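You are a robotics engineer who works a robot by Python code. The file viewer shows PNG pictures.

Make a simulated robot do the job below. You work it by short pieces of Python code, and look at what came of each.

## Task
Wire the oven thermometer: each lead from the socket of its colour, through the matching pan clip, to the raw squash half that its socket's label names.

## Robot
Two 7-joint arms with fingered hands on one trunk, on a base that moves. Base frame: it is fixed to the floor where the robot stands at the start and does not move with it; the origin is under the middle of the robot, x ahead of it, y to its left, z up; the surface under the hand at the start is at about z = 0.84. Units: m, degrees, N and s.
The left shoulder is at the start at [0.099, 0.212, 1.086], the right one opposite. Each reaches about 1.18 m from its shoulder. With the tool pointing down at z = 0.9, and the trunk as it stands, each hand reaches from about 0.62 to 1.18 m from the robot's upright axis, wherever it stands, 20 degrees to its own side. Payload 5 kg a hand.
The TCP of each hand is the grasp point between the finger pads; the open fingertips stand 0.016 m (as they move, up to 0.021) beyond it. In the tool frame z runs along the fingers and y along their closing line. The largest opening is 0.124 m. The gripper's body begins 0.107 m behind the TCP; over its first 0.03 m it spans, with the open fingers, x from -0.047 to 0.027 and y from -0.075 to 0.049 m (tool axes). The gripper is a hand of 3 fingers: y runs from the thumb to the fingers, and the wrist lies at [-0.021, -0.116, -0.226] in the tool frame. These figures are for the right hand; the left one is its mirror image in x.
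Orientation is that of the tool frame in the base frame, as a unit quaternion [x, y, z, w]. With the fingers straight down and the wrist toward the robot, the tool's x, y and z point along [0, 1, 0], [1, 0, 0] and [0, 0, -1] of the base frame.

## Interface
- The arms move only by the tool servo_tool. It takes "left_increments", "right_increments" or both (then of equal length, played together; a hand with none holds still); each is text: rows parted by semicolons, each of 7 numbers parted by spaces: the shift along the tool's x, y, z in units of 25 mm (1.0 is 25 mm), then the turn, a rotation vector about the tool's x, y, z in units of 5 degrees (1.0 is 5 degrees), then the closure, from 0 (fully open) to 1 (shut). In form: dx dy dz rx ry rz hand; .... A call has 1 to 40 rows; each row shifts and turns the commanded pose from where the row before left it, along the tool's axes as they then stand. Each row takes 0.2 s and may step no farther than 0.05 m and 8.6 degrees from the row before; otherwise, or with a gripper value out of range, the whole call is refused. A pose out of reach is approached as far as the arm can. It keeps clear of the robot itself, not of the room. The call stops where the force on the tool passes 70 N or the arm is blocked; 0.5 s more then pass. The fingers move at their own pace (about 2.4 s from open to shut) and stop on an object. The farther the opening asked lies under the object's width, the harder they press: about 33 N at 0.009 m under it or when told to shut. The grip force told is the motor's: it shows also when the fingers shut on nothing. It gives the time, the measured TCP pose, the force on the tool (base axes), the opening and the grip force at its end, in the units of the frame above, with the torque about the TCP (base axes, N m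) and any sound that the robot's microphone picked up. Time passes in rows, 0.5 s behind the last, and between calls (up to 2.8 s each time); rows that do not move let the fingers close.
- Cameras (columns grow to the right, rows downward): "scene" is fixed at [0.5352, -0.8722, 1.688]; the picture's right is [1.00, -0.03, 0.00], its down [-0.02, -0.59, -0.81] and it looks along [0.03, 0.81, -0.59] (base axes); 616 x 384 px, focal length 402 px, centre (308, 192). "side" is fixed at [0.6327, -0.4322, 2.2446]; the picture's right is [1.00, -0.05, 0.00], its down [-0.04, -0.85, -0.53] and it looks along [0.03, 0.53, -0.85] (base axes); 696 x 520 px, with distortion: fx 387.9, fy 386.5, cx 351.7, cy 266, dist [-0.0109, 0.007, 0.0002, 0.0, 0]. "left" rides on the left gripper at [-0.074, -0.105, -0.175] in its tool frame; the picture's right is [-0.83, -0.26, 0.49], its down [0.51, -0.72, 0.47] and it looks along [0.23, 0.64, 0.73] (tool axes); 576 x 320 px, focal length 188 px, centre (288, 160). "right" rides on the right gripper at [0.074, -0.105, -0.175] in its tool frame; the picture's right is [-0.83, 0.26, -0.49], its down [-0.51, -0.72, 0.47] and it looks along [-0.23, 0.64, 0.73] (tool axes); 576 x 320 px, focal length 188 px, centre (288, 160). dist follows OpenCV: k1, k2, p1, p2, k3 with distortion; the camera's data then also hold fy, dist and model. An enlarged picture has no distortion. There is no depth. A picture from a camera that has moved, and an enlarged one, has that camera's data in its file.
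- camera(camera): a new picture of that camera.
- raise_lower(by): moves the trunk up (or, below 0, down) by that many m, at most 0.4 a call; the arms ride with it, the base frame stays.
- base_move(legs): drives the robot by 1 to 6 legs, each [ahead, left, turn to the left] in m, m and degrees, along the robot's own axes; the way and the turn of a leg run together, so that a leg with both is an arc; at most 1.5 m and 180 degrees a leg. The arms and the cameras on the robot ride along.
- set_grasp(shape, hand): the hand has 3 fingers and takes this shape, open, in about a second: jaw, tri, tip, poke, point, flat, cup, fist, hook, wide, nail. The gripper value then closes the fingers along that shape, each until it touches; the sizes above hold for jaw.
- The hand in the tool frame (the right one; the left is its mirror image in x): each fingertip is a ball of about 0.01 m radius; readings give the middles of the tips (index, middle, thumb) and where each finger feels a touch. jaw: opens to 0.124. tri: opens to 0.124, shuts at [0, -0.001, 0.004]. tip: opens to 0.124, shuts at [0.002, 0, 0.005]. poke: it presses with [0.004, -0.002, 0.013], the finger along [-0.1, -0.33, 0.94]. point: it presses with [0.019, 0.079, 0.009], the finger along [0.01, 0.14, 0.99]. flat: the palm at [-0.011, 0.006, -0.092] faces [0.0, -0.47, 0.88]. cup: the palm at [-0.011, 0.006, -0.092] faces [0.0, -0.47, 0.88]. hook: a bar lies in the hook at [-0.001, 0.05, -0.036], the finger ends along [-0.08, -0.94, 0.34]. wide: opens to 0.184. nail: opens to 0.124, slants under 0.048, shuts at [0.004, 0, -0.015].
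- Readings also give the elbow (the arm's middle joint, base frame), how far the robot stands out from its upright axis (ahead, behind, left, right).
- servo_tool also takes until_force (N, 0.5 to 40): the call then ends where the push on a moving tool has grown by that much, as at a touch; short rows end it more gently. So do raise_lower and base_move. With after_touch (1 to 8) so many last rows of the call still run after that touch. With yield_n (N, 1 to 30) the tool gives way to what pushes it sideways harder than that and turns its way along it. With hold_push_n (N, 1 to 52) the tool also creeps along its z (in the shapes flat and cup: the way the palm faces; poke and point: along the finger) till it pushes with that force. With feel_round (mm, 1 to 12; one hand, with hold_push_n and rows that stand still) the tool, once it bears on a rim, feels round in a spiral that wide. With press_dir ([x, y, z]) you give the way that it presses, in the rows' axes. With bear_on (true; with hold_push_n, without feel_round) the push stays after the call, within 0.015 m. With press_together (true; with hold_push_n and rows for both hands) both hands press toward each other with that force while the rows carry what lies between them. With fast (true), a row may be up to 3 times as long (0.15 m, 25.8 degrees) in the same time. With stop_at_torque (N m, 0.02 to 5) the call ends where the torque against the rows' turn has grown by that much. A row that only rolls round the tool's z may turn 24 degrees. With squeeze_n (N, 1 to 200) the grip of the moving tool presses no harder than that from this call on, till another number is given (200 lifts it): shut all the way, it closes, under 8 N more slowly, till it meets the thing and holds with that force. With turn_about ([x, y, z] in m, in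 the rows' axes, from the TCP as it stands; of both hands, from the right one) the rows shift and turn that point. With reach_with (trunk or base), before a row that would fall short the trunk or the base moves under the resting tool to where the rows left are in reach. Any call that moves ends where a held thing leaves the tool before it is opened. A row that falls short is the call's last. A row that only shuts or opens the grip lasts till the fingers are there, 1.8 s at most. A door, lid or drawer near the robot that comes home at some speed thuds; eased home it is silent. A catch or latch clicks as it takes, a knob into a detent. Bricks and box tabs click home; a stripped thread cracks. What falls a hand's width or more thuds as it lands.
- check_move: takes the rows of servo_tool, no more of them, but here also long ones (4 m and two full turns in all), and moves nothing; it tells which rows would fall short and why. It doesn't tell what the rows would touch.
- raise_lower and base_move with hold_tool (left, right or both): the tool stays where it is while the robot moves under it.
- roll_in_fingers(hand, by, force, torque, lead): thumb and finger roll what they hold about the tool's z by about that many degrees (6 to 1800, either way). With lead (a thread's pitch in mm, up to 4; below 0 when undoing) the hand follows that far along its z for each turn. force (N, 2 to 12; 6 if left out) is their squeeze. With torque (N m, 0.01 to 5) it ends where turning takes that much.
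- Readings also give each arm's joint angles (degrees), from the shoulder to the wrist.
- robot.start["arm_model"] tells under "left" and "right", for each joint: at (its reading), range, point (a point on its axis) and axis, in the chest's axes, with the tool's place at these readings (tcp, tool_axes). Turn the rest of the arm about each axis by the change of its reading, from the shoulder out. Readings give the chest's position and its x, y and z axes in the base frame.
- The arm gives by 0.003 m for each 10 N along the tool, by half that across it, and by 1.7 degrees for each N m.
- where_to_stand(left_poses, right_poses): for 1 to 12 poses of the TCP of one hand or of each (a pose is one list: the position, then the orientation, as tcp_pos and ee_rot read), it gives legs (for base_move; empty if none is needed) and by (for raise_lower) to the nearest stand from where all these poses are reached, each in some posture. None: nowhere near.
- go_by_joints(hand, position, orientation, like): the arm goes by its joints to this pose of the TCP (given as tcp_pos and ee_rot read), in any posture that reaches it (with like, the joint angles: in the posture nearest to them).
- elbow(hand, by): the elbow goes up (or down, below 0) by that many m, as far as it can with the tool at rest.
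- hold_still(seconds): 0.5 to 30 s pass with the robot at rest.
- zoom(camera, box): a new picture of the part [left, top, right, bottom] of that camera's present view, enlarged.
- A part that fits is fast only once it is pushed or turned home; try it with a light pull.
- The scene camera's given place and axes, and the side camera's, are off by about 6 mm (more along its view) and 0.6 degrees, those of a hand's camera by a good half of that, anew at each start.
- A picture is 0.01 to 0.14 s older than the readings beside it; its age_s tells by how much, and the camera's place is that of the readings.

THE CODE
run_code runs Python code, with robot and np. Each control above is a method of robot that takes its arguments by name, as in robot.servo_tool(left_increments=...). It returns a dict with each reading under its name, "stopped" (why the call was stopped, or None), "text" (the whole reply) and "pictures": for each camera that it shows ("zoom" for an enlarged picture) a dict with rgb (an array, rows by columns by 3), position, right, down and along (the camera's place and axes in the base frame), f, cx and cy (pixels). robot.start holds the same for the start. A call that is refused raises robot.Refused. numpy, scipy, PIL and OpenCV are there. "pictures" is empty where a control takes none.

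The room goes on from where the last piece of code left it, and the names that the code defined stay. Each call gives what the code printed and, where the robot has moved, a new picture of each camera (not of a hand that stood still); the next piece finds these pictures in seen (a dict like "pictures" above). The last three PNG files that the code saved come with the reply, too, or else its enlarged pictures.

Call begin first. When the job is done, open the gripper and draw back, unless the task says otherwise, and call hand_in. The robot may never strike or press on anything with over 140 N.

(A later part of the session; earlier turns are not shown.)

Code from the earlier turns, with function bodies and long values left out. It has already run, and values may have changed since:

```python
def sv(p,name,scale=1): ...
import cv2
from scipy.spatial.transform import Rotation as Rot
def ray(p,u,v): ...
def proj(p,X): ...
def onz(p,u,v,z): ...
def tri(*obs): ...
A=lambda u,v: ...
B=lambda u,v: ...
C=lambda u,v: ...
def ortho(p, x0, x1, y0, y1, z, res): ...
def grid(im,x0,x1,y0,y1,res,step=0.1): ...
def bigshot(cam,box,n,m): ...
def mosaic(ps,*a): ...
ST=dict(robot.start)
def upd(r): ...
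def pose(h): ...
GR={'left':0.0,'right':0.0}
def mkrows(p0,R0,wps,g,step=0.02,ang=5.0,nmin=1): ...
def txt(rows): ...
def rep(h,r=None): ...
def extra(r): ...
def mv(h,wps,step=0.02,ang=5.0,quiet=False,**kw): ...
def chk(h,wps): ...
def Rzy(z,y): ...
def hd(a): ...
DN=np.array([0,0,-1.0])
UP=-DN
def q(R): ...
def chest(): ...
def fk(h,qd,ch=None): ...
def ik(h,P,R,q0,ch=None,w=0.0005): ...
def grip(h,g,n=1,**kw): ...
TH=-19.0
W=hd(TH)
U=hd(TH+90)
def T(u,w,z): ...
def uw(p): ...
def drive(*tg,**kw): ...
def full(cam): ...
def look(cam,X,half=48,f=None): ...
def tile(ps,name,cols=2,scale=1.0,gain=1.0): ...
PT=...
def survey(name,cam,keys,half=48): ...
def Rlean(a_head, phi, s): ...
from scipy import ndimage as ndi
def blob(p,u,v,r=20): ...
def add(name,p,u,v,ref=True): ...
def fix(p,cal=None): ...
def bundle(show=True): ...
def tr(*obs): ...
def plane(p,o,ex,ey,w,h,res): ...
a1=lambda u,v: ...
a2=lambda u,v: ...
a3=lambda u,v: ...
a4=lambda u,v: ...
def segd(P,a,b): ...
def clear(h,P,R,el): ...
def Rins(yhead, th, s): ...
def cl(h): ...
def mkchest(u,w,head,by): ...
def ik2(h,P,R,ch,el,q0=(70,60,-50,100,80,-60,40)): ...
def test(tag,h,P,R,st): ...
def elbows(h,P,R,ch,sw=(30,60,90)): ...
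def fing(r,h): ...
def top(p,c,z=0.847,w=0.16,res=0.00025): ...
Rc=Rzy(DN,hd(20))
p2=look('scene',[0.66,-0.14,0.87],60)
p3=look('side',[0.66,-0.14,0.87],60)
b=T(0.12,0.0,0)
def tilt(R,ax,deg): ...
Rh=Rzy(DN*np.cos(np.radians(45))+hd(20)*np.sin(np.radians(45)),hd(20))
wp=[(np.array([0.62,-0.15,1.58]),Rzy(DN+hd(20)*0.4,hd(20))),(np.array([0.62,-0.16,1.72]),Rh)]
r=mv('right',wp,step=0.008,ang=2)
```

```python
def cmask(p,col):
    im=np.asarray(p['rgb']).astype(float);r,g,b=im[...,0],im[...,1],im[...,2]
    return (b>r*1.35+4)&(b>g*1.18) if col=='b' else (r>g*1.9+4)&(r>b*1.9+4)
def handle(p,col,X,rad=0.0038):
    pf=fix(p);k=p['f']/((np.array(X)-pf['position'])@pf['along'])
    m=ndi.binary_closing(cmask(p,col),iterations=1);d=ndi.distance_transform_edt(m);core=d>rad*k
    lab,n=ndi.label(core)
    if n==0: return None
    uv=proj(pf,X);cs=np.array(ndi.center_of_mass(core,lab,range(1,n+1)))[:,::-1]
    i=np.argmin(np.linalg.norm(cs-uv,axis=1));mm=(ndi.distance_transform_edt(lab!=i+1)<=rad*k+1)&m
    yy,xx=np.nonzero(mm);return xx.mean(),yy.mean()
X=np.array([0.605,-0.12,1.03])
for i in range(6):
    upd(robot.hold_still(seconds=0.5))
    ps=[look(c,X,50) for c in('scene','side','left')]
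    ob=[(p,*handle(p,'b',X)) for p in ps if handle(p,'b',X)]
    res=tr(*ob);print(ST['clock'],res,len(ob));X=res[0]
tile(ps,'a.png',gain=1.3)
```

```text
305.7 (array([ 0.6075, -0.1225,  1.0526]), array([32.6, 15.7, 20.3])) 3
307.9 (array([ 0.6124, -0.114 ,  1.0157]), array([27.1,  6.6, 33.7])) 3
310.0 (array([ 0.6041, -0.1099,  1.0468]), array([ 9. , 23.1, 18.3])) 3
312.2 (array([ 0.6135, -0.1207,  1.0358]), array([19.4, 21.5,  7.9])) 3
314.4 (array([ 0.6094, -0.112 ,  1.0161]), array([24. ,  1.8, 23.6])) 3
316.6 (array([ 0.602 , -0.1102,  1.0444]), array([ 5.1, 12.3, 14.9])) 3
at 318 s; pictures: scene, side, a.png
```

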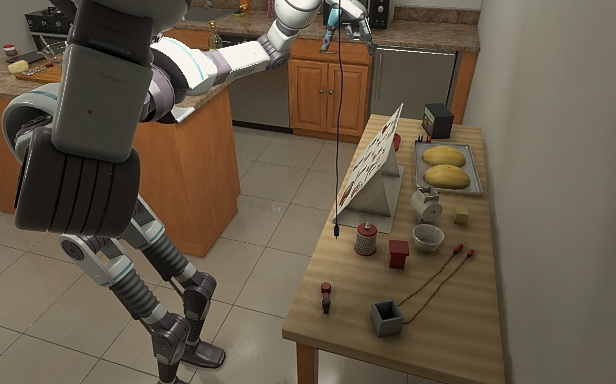

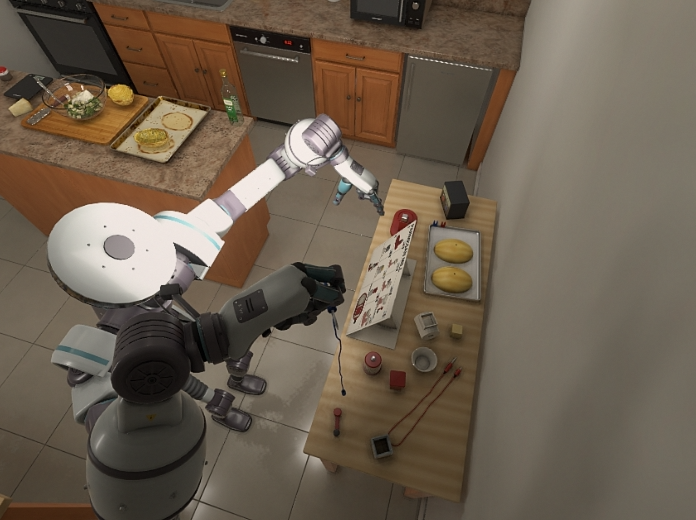

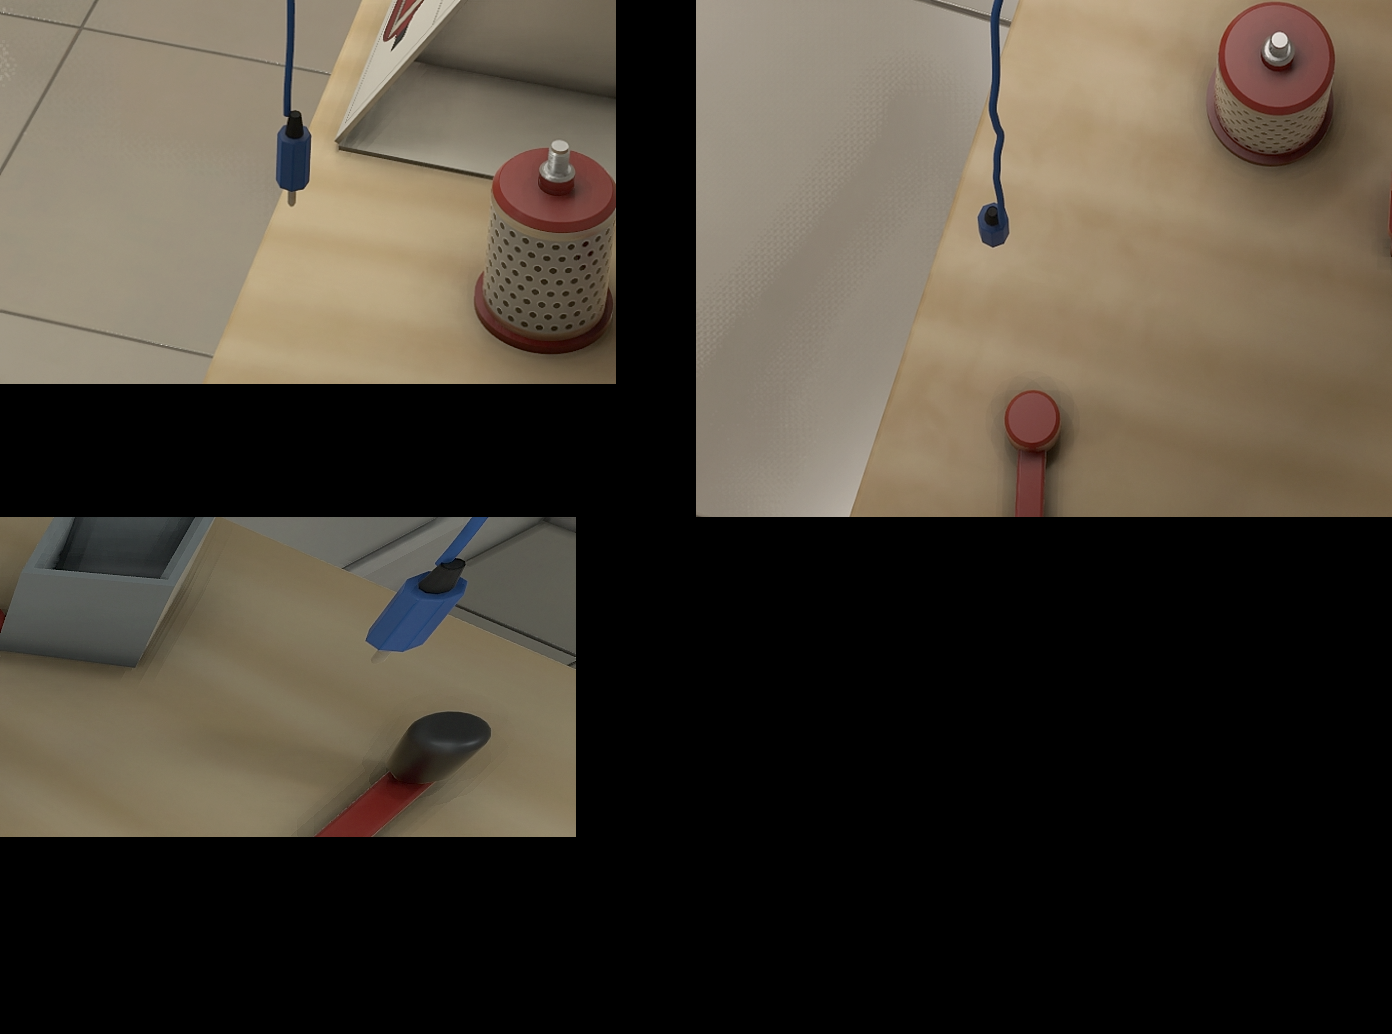

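```python
X=np.array([0.608,-0.115,1.034])
RC=Rins(TH,60,1)
wp=[(T(0.45,0.48,1.3),Rzy(DN,W)),(T(0.30,0.56,1.15),RC,0.6),(X+U*0.09,RC,0.6)]
print(chk('left',wp+[(X,RC)])['text'])
for w_ in wp:
    mv('left',[w_]);c=cl('left')
    if c[0]<0.04: break
upd(robot.hold_still(seconds=30));upd(robot.hold_still(seconds=30))
def locate(X,col,n=4,cams=('scene','side','left'),half=50):
    for i in range(n):
        ps=[look(c,X,half) for c in cams]
        hs=[handle(p,col,X) for p in ps]
        ob=[(p,*h) for p,h in zip(ps,hs) if h]
        res=tr(*ob);print(res,len(ob),np.round([h for h in hs if h],1).tolist())
        if i<n-1: upd(robot.hold_still(seconds=0.5))
    return res[0],ps
X,ps=locate(X,'b')
tile(ps,'a.png',gain=1.3)
```

```text
every row is in reach
left fingertips at the last pose, as now bent (base frame): [[0.675, -0.142, 1.033], [0.623, -0.062, 1.051], [0.54, -0.094, 1.032]]
left joints allow a turn about the tool's z of: [170.0, -30.0]
left p [0.6027 0.268  1.2998] z [ 0.003  0.002 -1.   ] y [ 0.945 -0.327  0.002] F [-0.6, 0.2, -0.6] gap 0.1161 gf 0.1 elbow [0.4526, 0.6801, 1.2575] q [92.1, 74.3, -23.9, 135.5, 86.4, -105.7, 52.4]
left card/wall clearance [0.313 0.528]
left joints allow a turn about the tool's z of: [0.0, -120.0]
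left p [0.6249 0.1013 1.1507] z [-0.281 -0.82  -0.498] y [ 0.946 -0.323 -0.002] F [0.4, -0.4, -0.1] gap 0.0495 gf 0.1 elbow [0.3704, 0.7247, 1.2403] q [52.8, 85.2, -32.8, 134.7, 88.1, -24.1, 67.2]
left card/wall clearance [0.127 0.452]
left joints allow a turn about the tool's z of: [20.0, -120.0]
left p [ 0.6369 -0.0297  1.0321] z [-0.283 -0.819 -0.498] y [ 0.946 -0.325 -0.002] F [0.8, -0.4, -0.7] gap 0.0495 gf 0.0 elbow [0.445, 0.6147, 1.0666] q [55.0, 59.1, -43.3, 128.6, 54.0, -34.3, 82.6]
left card/wall clearance [0.052 0.398]
(array([ 0.61  , -0.1155,  1.0336]), array([1.2, 1.6, 0.7])) 3 [[323.9, 207.1], [343.9, 264.4], [286.8, 166.9]]
(array([ 0.6101, -0.1154,  1.0337]), array([1.1, 1.5, 0.6])) 3 [[323.9, 207.0], [344.3, 264.0], [286.8, 166.8]]
(array([ 0.6101, -0.1154,  1.0337]), array([1.1, 1.5, 0.6])) 3 [[323.9, 207.2], [344.4, 264.1], [286.8, 166.8]]
(array([ 0.61  , -0.1155,  1.0337]), array([1.1, 1.6, 0.7])) 3 [[323.9, 207.2], [344.1, 264.2], [286.8, 166.8]]
at 389 s; pictures: scene, left, side, a.png
```

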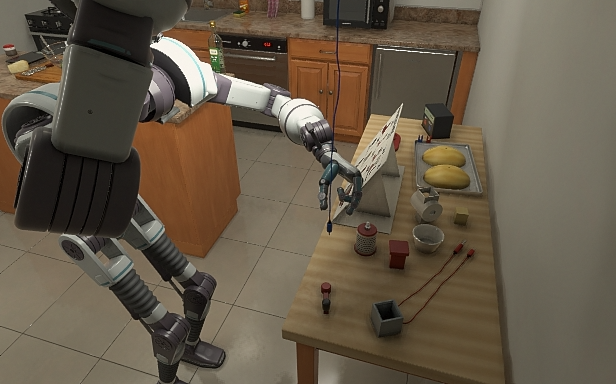

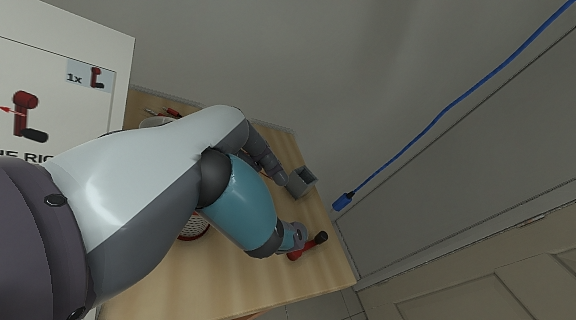

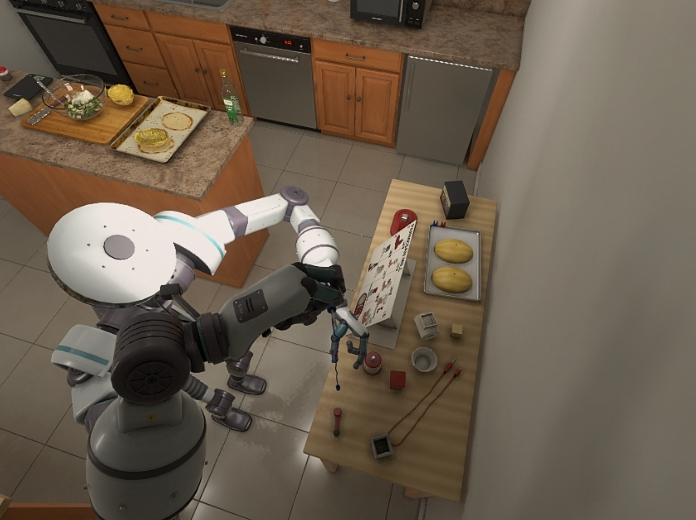

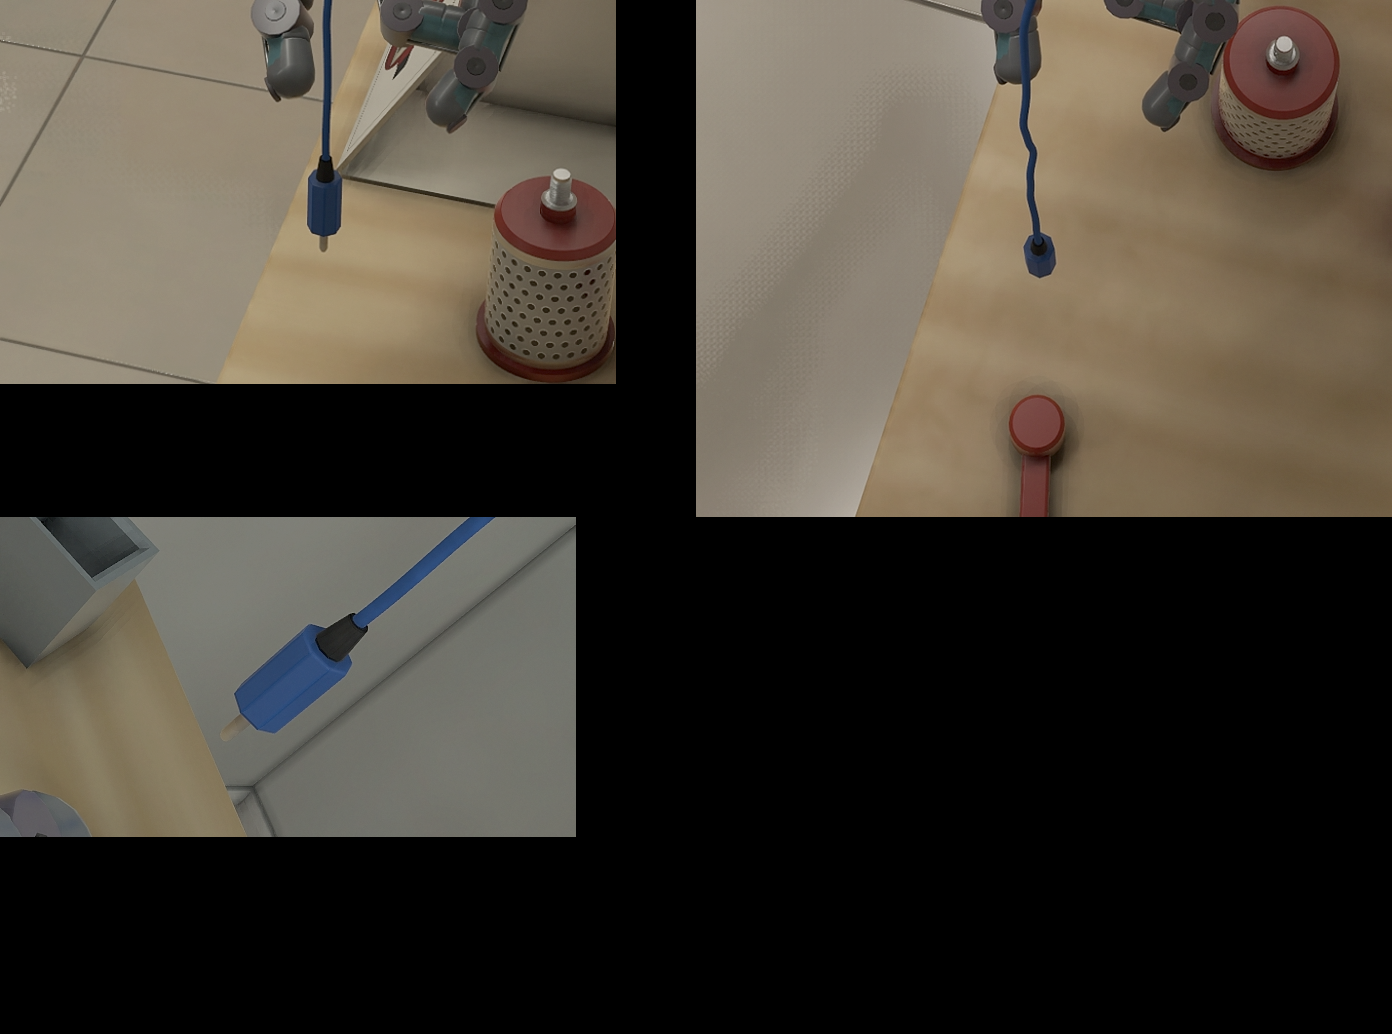

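```python
for p in ps: add('hang1',p,*handle(p,'b',X),False)
mv('left',[(X+U*0.04,RC,0.72)],step=0.01)
upd(robot.hold_still(seconds=0.6))
p=look('left',X,48);add('hang1',p,*handle(p,'b',X),False)
bundle(False);X=PT['hang1']
PIN={'left':np.array([-0.0015,-0.001,0.0035]),'right':np.array([0.0015,-0.001,0.0035])}
def goto(h,P,R,tol=0.0007,n=3,g=None,**kw):
    for i in range(n):
        r=mv(h,[(P,R) if g is None else (P,R,g)],quiet=True,**kw)
        p,Rr=pose(h)
        if r['stopped']: print('STOPPED',r['stopped']);break
        if np.linalg.norm(p-P)<tol: break
    rep(h);return r
G=X+UP*0.002-RC@PIN['left']
goto('left',G,RC,step=0.006)
ps=[look(c,X,48 if c=='left' else 52) for c in('scene','side','left')]
tile([ps[0]['rgb'][60:330,150:470],ps[1]['rgb'][120:390,190:510],ps[2]['rgb'][25:295,100:480]],'a.png',cols=3,gain=1.3,scale=1.6)
```

```text
left joints allow a turn about the tool's z of: [30.0, -110.0]
left p [ 0.623  -0.0776  1.0326] z [-0.281 -0.82  -0.499] y [ 0.946 -0.324  0.   ] F [-0.9, -0.4, 0.0] gap 0.0354 gf 0.2 elbow [0.463, 0.5691, 1.0249] q [55.8, 51.6, -43.7, 128.6, 47.3, -40.5, 86.2]
left [-0.8 -2.   2.9] [0.16 0.07 0.11] +- [0.9 0.8 0.9]
right [-1.9  4.1  3.1] [-0.09  0.1  -0.24] +- [0.7 1.  1. ]
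scene [-4.1  1.2 -0.8] [0.37 0.04 0.18] +- [2.3 2.5 3.1]
side [ 4.8  0.3 -0.9] [ 0.1  -0.02  0.04] +- [3.9 3.6 2.2]
bgJ [ 0.894  -0.2813  0.848 ] [1.  0.7 2.2]
bgT [ 0.9347 -0.3082  0.8495] [1.2 0.7 2. ]
bpJ [ 0.9006 -0.2451  0.8471] [1.  0.8 2.1]
bpT [ 0.9701 -0.2909  0.8495] [1.3 0.9 2.1]
hL [1.1272 0.5008 0.8999] [0.5 0.7 0.9]
hR [1.0928 0.3578 0.9001] [0.5 0.7 0.9]
hang1 [ 0.6106 -0.1156  1.033 ] [0.6 1.1 1. ]
sB [1.1283 0.7254 0.8758] [0.5 0.6 0.9]
sR [1.1256 0.7851 0.8761] [0.5 0.6 1. ]
left p [ 0.6128 -0.1128  1.0362] z [-0.279 -0.82  -0.501] y [ 0.947 -0.322  0.   ] F [0.1, 0.6, 0.5] gap 0.0355 gf 0.1 elbow [0.4717, 0.5316, 0.9979] q [56.6, 46.0, -44.3, 128.6, 42.5, -45.2, 88.4]
at 395 s; pictures: scene, left, side, a.png
```

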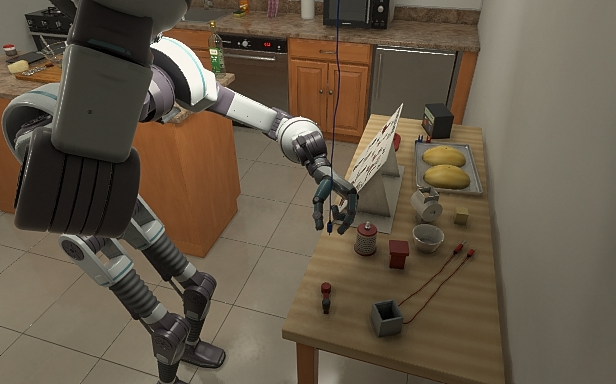

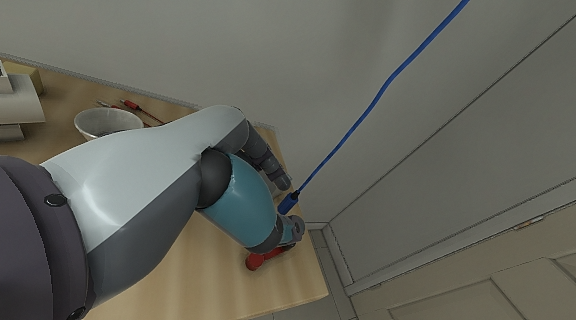

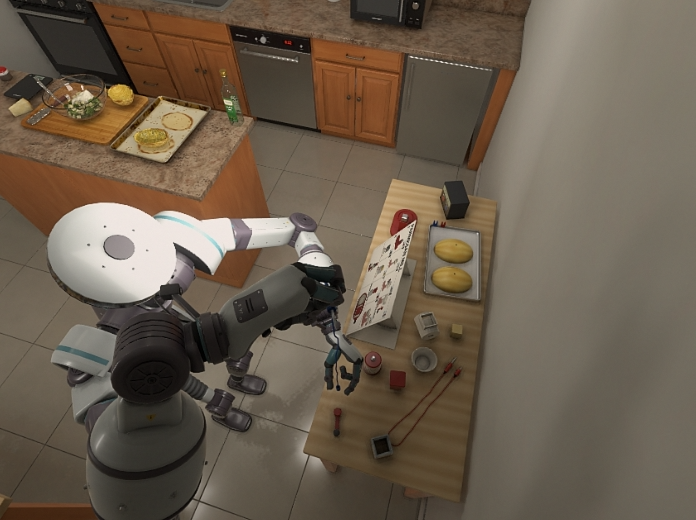

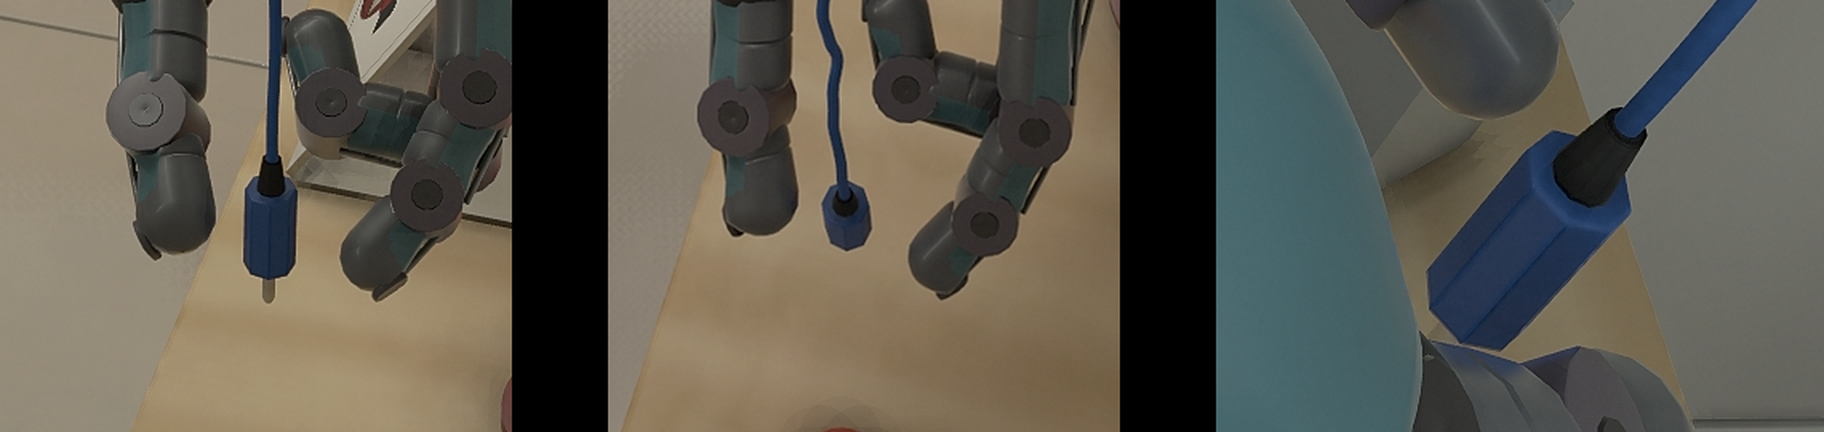

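```python
def tips(h):
    P,R=pose(h);return [P+R@np.array(t) for t in ST[h+'_fingertips']]
def overlay(p,pts,c=None,half=(130,110),scale=2.5,gain=1.3):
    pf=fix(p);im=np.asarray(p['rgb']).astype(np.uint8)
    im=(255*(im/255.)**(1/gain)).astype(np.uint8)
    c=proj(pf,pts[0][0] if c is None else c);u0=int(c[0]-half[0]);v0=int(c[1]-half[1])
    M=np.array([[scale,0,-u0*scale],[0,scale,-v0*scale]],float)
    im=cv2.warpAffine(im,M,(int(2*half[0]*scale),int(2*half[1]*scale)),flags=cv2.INTER_CUBIC)
    for X_,r_ in pts:
        uv=(proj(pf,X_)-[u0,v0])*scale;k=p['f']/((X_-pf['position'])@pf['along'])*scale
        uv=tuple(int(round(x)) for x in uv)
        cv2.drawMarker(im,uv,(0,255,0),cv2.MARKER_CROSS,9,1)
        if r_>0: cv2.circle(im,uv,int(r_*k),(255,255,0),1)
    return im,(lambda u,v:(p,u/scale+u0,v/scale+v0))
t=tips('left');print(ST['left_fingertips'])
pts=[(X,0.007),(t[0],0.01),(t[2],0.01)]
tile([overlay(ps[0],pts)[0],overlay(ps[1],pts)[0],overlay(ps[2],pts,half=(216,183),scale=1.5)[0]],'a.png',cols=3)
```

```text
[[-0.001, 0.0273, 0.0054], [0.0129, -0.0038, -0.0572], [0.0004, -0.0279, 0.0033]]
at 395 s; pictures: a.png
```

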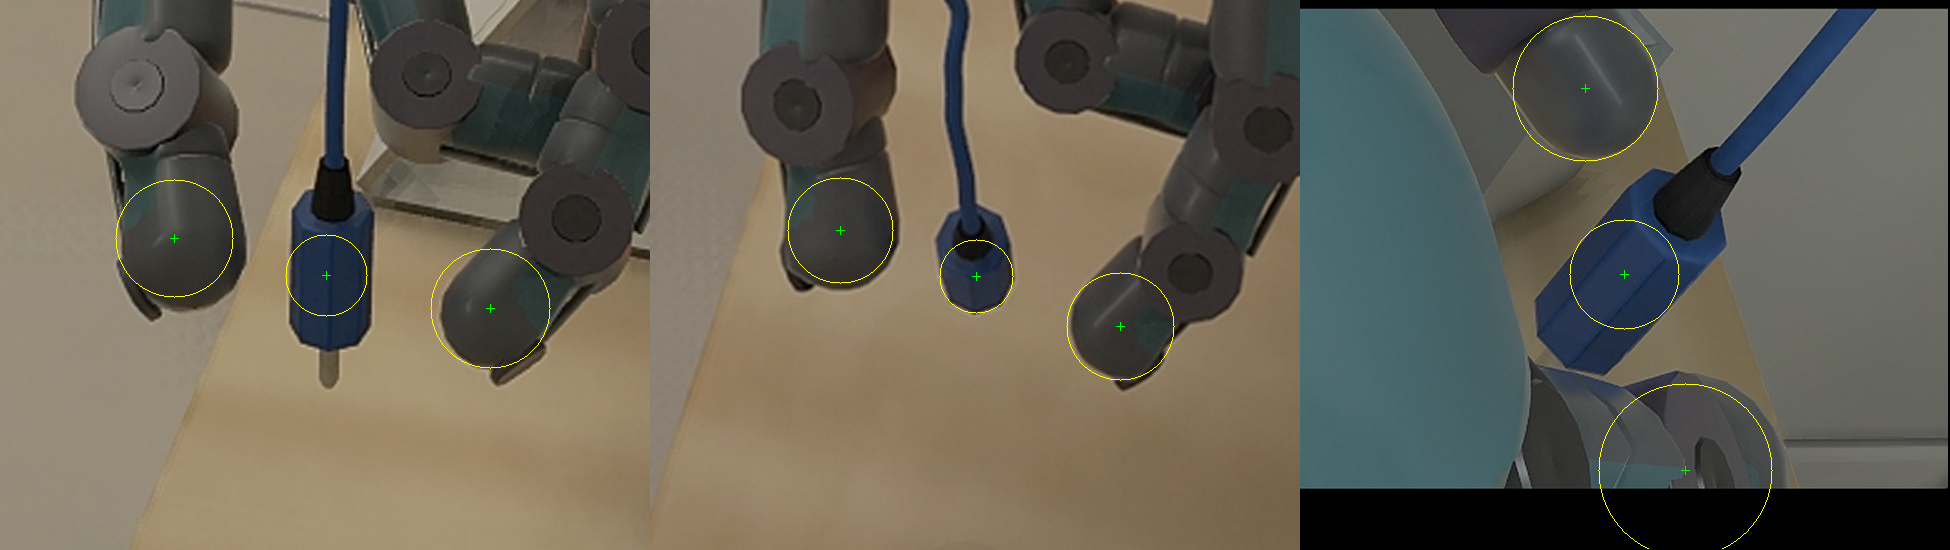

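```python
G=G+U*0.002-UP*0.0005
goto('left',G,RC,step=0.006)
for g in(0.8,0.85,0.9): grip('left',g,2,squeeze_n=25)
r=grip('left',1.0,6,squeeze_n=25);extra(r);rep('left',r);fing(r,'left')
upd(robot.hold_still(seconds=1));rep('left');fing(ST,'left')
ps=[look(c,X,48 if c=='left' else 52) for c in('scene','side','left')]
t=tips('left');pts=[(X,0),(t[0],0),(t[2],0)]
tile([overlay(ps[0],pts)[0],overlay(ps[1],pts)[0],overlay(ps[2],pts,half=(216,183),scale=1.5)[0]],'a.png',cols=3)
```

```text
left p [ 0.6124 -0.1121  1.0344] z [-0.281 -0.816 -0.504] y [ 0.945 -0.326  0.001] F [0.5, -0.6, -0.5] gap 0.0355 gf 0.1 elbow [0.4759, 0.5339, 1.0022] q [57.4, 46.4, -45.2, 128.6, 42.6, -45.0, 88.7]
left joints allow a turn about the tool's z of: [40.0, -110.0]
left p [ 0.6123 -0.1122  1.0344] z [-0.281 -0.816 -0.504] y [ 0.945 -0.326  0.001] F [-0.2, 0.2, -1.1] gap 0.0065 gf 25.5 elbow [0.4759, 0.5339, 1.0022] q [57.4, 46.4, -45.2, 128.6, 42.6, -44.9, 88.7]
['left_finger_gap: 0.0065', 'left_fingertips: [[-0.0028, 0.0118, 0.0053], [0.013, -0.0029, -0.0697], [0.0028, -0.0128, 0.0026]]', 'left_touch: [[-0.0007, 0.0072, 0.0033], -, [0.0024, -0.0062, 0.0013]]']
left p [ 0.6123 -0.1122  1.0344] z [-0.281 -0.816 -0.504] y [ 0.945 -0.326  0.001] F [0.3, -0.4, -1.3] gap 0.0065 gf 24.7 elbow [0.4759, 0.5339, 1.0022] q [57.4, 46.4, -45.2, 128.6, 42.6, -44.9, 88.7]
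['left_finger_gap: 0.0065', 'left_fingertips: [[-0.0028, 0.0118, 0.0053], [0.0127, -0.0027, -0.0715], [0.0024, -0.0134, 0.0026]]', 'left_touch: [[-0.0013, 0.0067, 0.0029], -, [0.002, -0.0057, 0.0011]]']
at 403 s; pictures: scene, left, side, a.png
```

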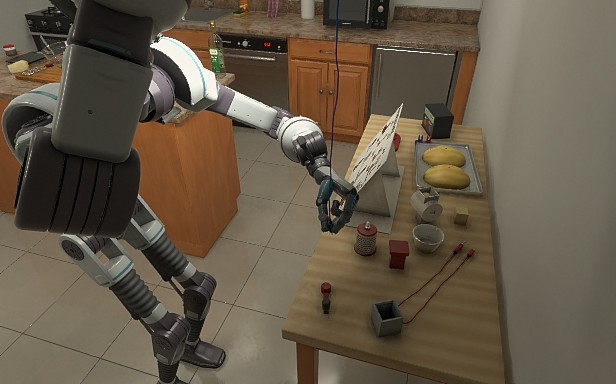

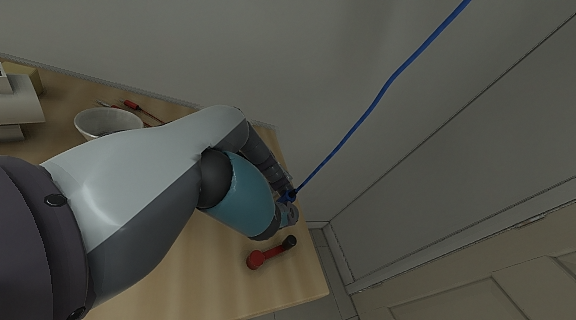

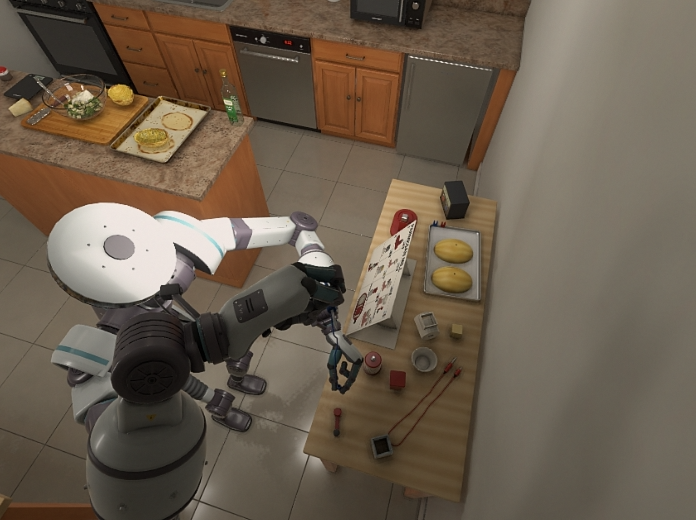

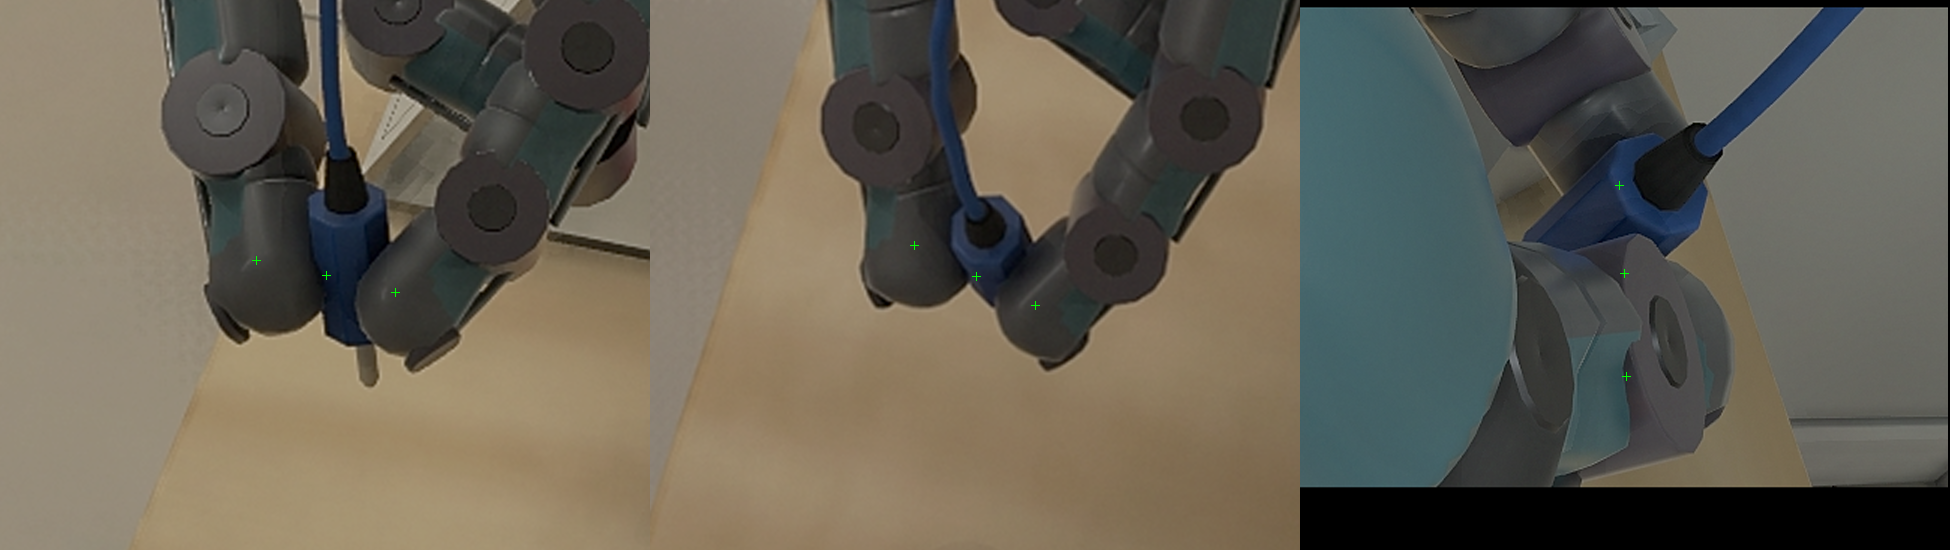

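```python
for st in((0.55,0.22,-19,0.285),(0.7,0.22,-19,0.285),(0.7,0.28,-19,0.285)):
 for th,yaw in((30,45),(25,55),(20,60)):
  for k in('hR','hL'):
    P=PT[k]+UP*0.025;R=Rins(TH+yaw,th,-1);ch=mkchest(*st)
    es,D=elbows('right',P,R,ch,(30,50,70))
    o=[]
    for e in es:
        x,err,m,el=ik2('right',P,R,ch,e,(85,40,-90,80,130,-45,0));o.append('m%.0f c%.3f'%(m,clear('right',P,R,el)[0]))
    print(st,th,yaw,k,'D%.2f'%D,o,'wall %.3f'%clear('right',P,R,el)[1])
```

```text
(0.55, 0.22, -19, 0.285) 30 45 hR D0.77 ['m-63 c0.110', 'm-17 c0.099', 'm31 c0.073'] wall 0.090
(0.55, 0.22, -19, 0.285) 30 45 hL D0.80 ['m-243 c0.095', 'm-12 c0.089', 'm28 c0.070'] wall 0.104
(0.55, 0.22, -19, 0.285) 25 55 hR D0.78 ['m-50 c0.117', 'm-9 c0.112', 'm29 c0.085'] wall 0.086
(0.55, 0.22, -19, 0.285) 25 55 hL D0.82 ['m-48 c0.102', 'm-6 c0.101', 'm26 c0.081'] wall 0.100
(0.55, 0.22, -19, 0.285) 20 60 hR D0.78 ['m-45 c0.111', 'm-3 c0.111', 'm32 c0.091'] wall 0.087
(0.55, 0.22, -19, 0.285) 20 60 hL D0.82 ['m-41 c0.096', 'm-0 c0.096', 'm25 c0.086'] wall 0.101
(0.7, 0.22, -19, 0.285) 30 45 hR D0.75 ['m-57 c0.108', 'm-16 c0.092', 'm25 c0.062'] wall 0.090
(0.7, 0.22, -19, 0.285) 30 45 hL D0.75 ['m-67 c0.099', 'm-17 c0.092', 'm31 c0.068'] wall 0.104
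(0.7, 0.22, -19, 0.285) 25 55 hR D0.76 ['m-46 c0.117', 'm-9 c0.106', 'm25 c0.075'] wall 0.086
(0.7, 0.22, -19, 0.285) 25 55 hL D0.77 ['m-52 c0.102', 'm-9 c0.102', 'm31 c0.081'] wall 0.100
(0.7, 0.22, -19, 0.285) 20 60 hR D0.76 ['m-43 c0.111', 'm-4 c0.111', 'm30 c0.082'] wall 0.087
(0.7, 0.22, -19, 0.285) 20 60 hL D0.77 ['m-47 c0.096', 'm-2 c0.096', 'm31 c0.087'] wall 0.101
(0.7, 0.28, -19, 0.285) 30 45 hR D0.69 ['m-69 c0.114', 'm-18 c0.108', 'm30 c0.077'] wall 0.090
(0.7, 0.28, -19, 0.285) 30 45 hL D0.70 ['m-86 c0.099', 'm-23 c0.099', 'm29 c0.088'] wall 0.104
(0.7, 0.28, -19, 0.285) 25 55 hR D0.70 ['m-55 c0.117', 'm-9 c0.117', 'm30 c0.092'] wall 0.086
(0.7, 0.28, -19, 0.285) 25 55 hL D0.72 ['m-66 c0.102', 'm-7 c0.102', 'm30 c0.102'] wall 0.100
(0.7, 0.28, -19, 0.285) 20 60 hR D0.70 ['m-51 c0.111', 'm-2 c0.111', 'm30 c0.098'] wall 0.087
(0.7, 0.28, -19, 0.285) 20 60 hL D0.71 ['m-60 c0.096', 'm3 c0.096', 'm30 c0.096'] wall 0.101
at 403 s; pictures: none, as the robot has not moved
```

```python
def mv2(wl,wr,step=0.012,ang=3.0,quiet=False,**kw):
    for L,Rr in zip(wl,wr):
        n=1
        for h,w_ in(('left',L),('right',Rr)):
            p0,R0=pose(h);n=max(n,len(mkrows(p0,R0,[w_],GR[h],step,ang)))
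        rl=mkrows(*pose('left'),[L],GR['left'],step,ang,n);rr=mkrows(*pose('right'),[Rr],GR['right'],step,ang,n)
        for i in range(0,n,40):
            r=upd(robot.servo_tool(left_increments=txt(rl[i:i+40]),right_increments=txt(rr[i:i+40]),**kw))
            GR['left']=rl[-1][6];GR['right']=rr[-1][6]
            if 'out of reach' in r['text']: extra(r)
            if r['stopped']: print('STOPPED',r['stopped']);rep('left');rep('right');return r
    if not quiet: rep('left');rep('right')
    return r
Ldn=Rzy(DN,W);Lhi=Rzy(DN+W,W)
Rdn=Rzy(DN,hd(10))
wl=[(T(0.12,0.58,1.12),RC),(T(0.2,0.58,1.33),Ldn)]
wr=[(T(-0.12,0.64,1.58),Rzy(DN+hd(20)*0.5,hd(20))),(T(-0.15,0.64,1.36),Rdn)]
print(chk('left',wl+[(T(0.12,0.62,1.55),Lhi),(T(0.06,0.64,1.76),Lhi)])['text'])
RB=Rins(TH+20,70,-1)
print(chk('right',wr+[(T(-0.1,0.64,1.2),RB),(T(0.03,0.63,1.07),RB)])['text'])
r=mv2(wl,wr);fing(r,'left');fing(r,'right')
```

```text
every row is in reach
left fingertips at the last pose, as now bent (base frame): [[0.636, -0.16, 1.765], [0.581, -0.124, 1.809], [0.62, -0.149, 1.749]]
every row is in reach
right fingertips at the last pose, as now bent (base frame): [[0.618, -0.188, 1.081], [0.605, -0.247, 1.082], [0.591, -0.19, 1.078]]
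STOPPED stopped in row 6 (left hand): the held thing left the tool; the commanded pose is now the measured one
left p [ 0.6069 -0.1051  1.0529] z [-0.281 -0.816 -0.504] y [ 0.945 -0.326  0.001] F [0.1, 1.4, -1.2] gap 0.0 gf 0.1 elbow [0.4763, 0.5373, 1.0125] q [57.6, 47.4, -44.3, 130.2, 43.6, -46.1, 89.4]
right p [ 0.6101 -0.1899  1.6905] z [ 0.618  0.226 -0.753] y [0.708 0.257 0.658] F [-0.5, 0.2, -0.4] gap 0.0062 gf 7.9 elbow [0.2591, -0.5002, 1.4181] q [130.6, 40.9, -41.3, 98.8, 81.8, -74.7, 25.2]
['left_finger_gap: 0.0', 'left_fingertips: [[-0.003, 0.0086, 0.0059], [0.0127, -0.0043, -0.0569], [-0.0006, -0.0086, 0.004]]']
['right_finger_gap: 0.0062', 'right_fingertips: [[0.0058, 0.011, -0.0149], [-0.0123, -0.0029, -0.0714], [0.0029, -0.0156, -0.0169]]', 'right_touch: [[0.0007, 0.0042, -0.0083], -, [0.003, -0.0086, -0.0112]]']
at 405 s; pictures: scene, right, left, side
```

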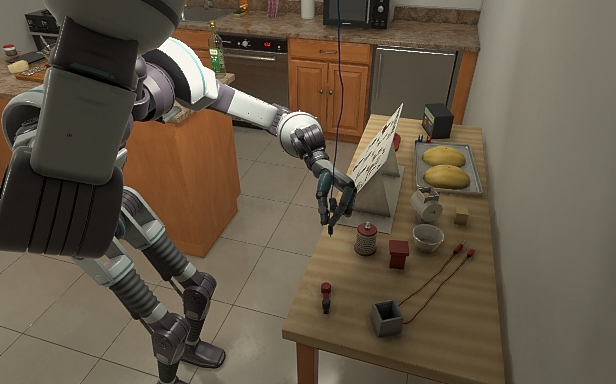

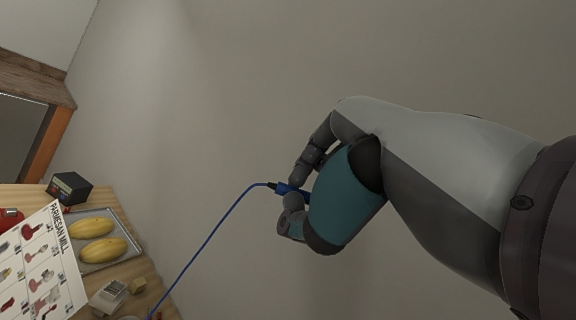

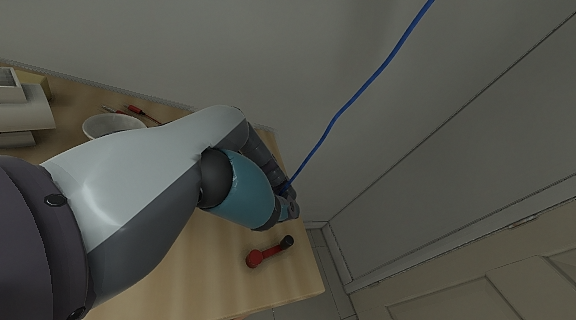

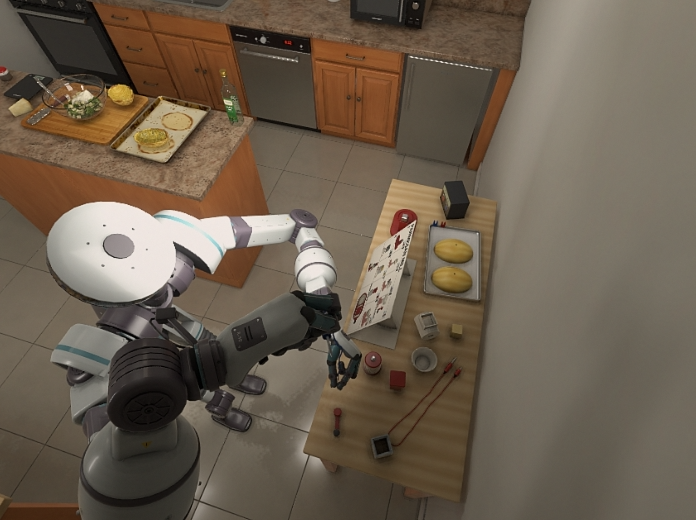

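```python
p0=look('side',[0.61,-0.11,1.05],52)
grip('left',0.55,3)
P,R=pose('left')
mv('left',[(P+U*0.07,RC)],step=0.006)
P,R=pose('right')
p1=look('right',P+R@np.array([0,0,-0.012]),32);p2=look('side',P,52)
fing(ST,'right')
tile([p0,p2,p1],'a.png',gain=1.4)
```

```text
left joints allow a turn about the tool's z of: [20.0, -110.0]
left p [ 0.6297 -0.0404  1.0532] z [-0.281 -0.816 -0.504] y [ 0.945 -0.326  0.001] F [0.6, 1.0, 1.1] gap 0.0556 gf 0.2 elbow [0.4529, 0.6053, 1.0575] q [55.4, 57.3, -41.5, 130.0, 53.2, -38.4, 83.9]
['right_finger_gap: 0.0062', 'right_fingertips: [[0.0058, 0.011, -0.0149], [-0.0123, -0.0029, -0.0714], [0.0029, -0.0156, -0.0169]]', 'right_touch: [[0.0006, 0.0048, -0.0081], -, [0.003, -0.0088, -0.0116]]']
at 414 s; pictures: scene, left, side, a.png
```

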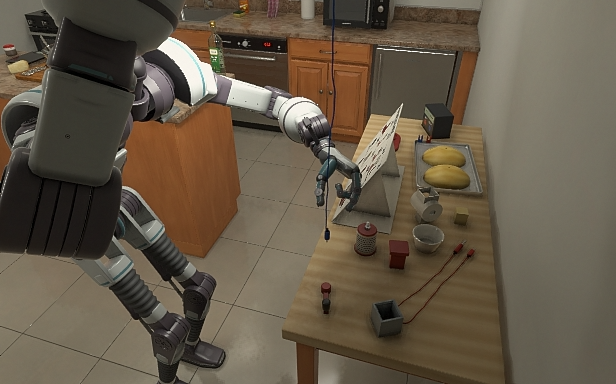

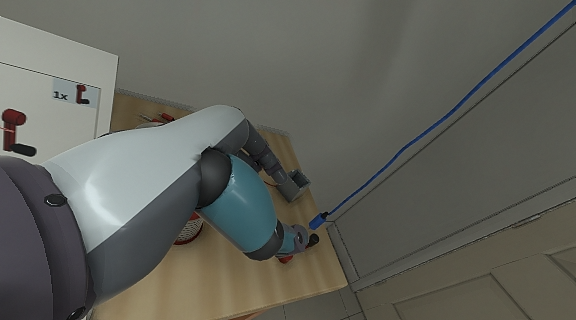

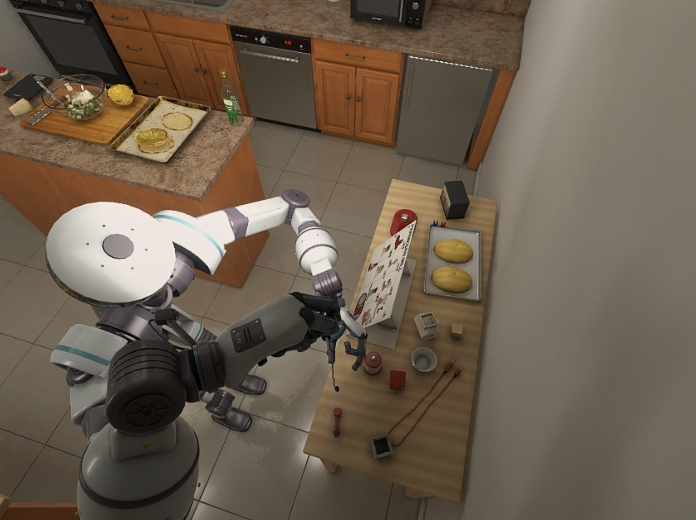

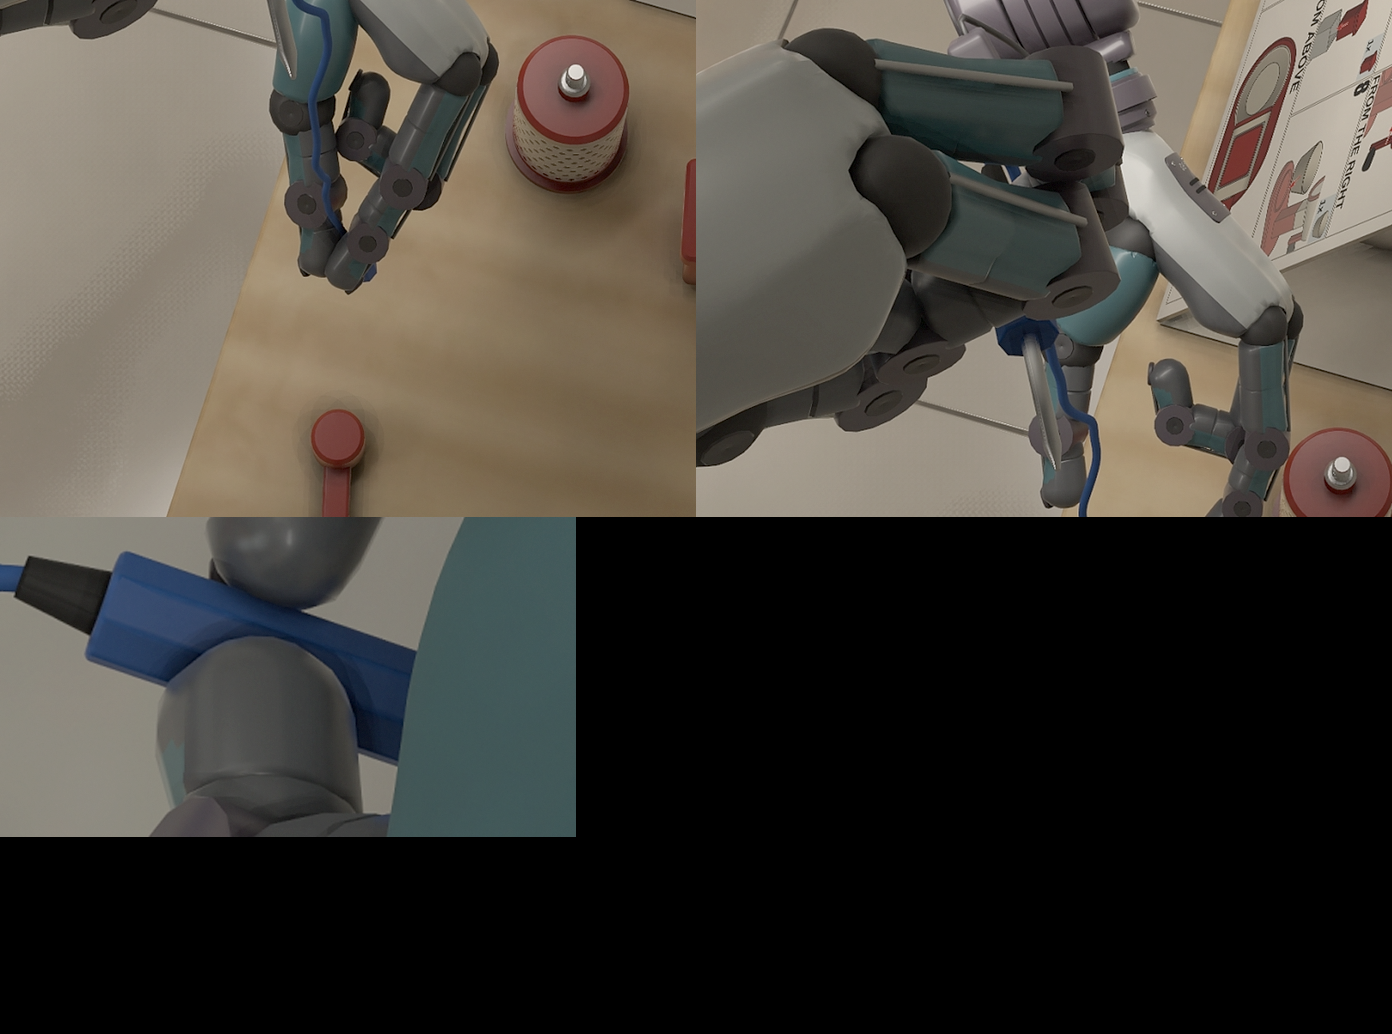

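```python
P,R=pose('left')
mv('left',[(T(0.17,0.50,1.10),RC)],step=0.01)
out=[]
for sh in('jaw','tri'):
    upd(robot.set_grasp(shape=sh,hand='left'));GR['left']=0
    r=grip('left',0.89,4);fing(r,'left')
    P,R=pose('left');c=P-R[:,2]*0.03
    out+=[look('scene',c,52),look('side',c,58)]
tile(out,'a.png',gain=1.4)
```

```text
left hand out of reach, approached as far as the arm can: row 11 (row 11: joint 4 at its end (1 is at the shoulder); short by 0.007 m and 0.0 degrees) | left joints allow a turn about the tool's z of: [30.0, 0.0]
left p [ 0.5435 -0.0062  1.0926] z [-0.278 -0.822 -0.497] y [ 0.947 -0.322  0.003] F [-0.3, 0.3, 0.0] gap 0.0556 gf 0.0 elbow [0.4168, 0.6506, 1.0879] q [49.4, 64.4, -35.2, 144.0, 47.7, -40.9, 95.1]
['left_finger_gap: 0.0139', 'left_fingertips: [[-0.0079, 0.0162, 0.0051], [0.0151, 0.0155, 0.0051], [-0.0005, -0.0177, 0.0034]]']
['left_finger_gap: 0.014', 'left_fingertips: [[-0.0136, 0.0163, 0.0045], [0.0126, 0.0163, 0.0044], [0.0002, -0.0181, 0.0034]]']
at 428 s; pictures: scene, left, side, a.png
```

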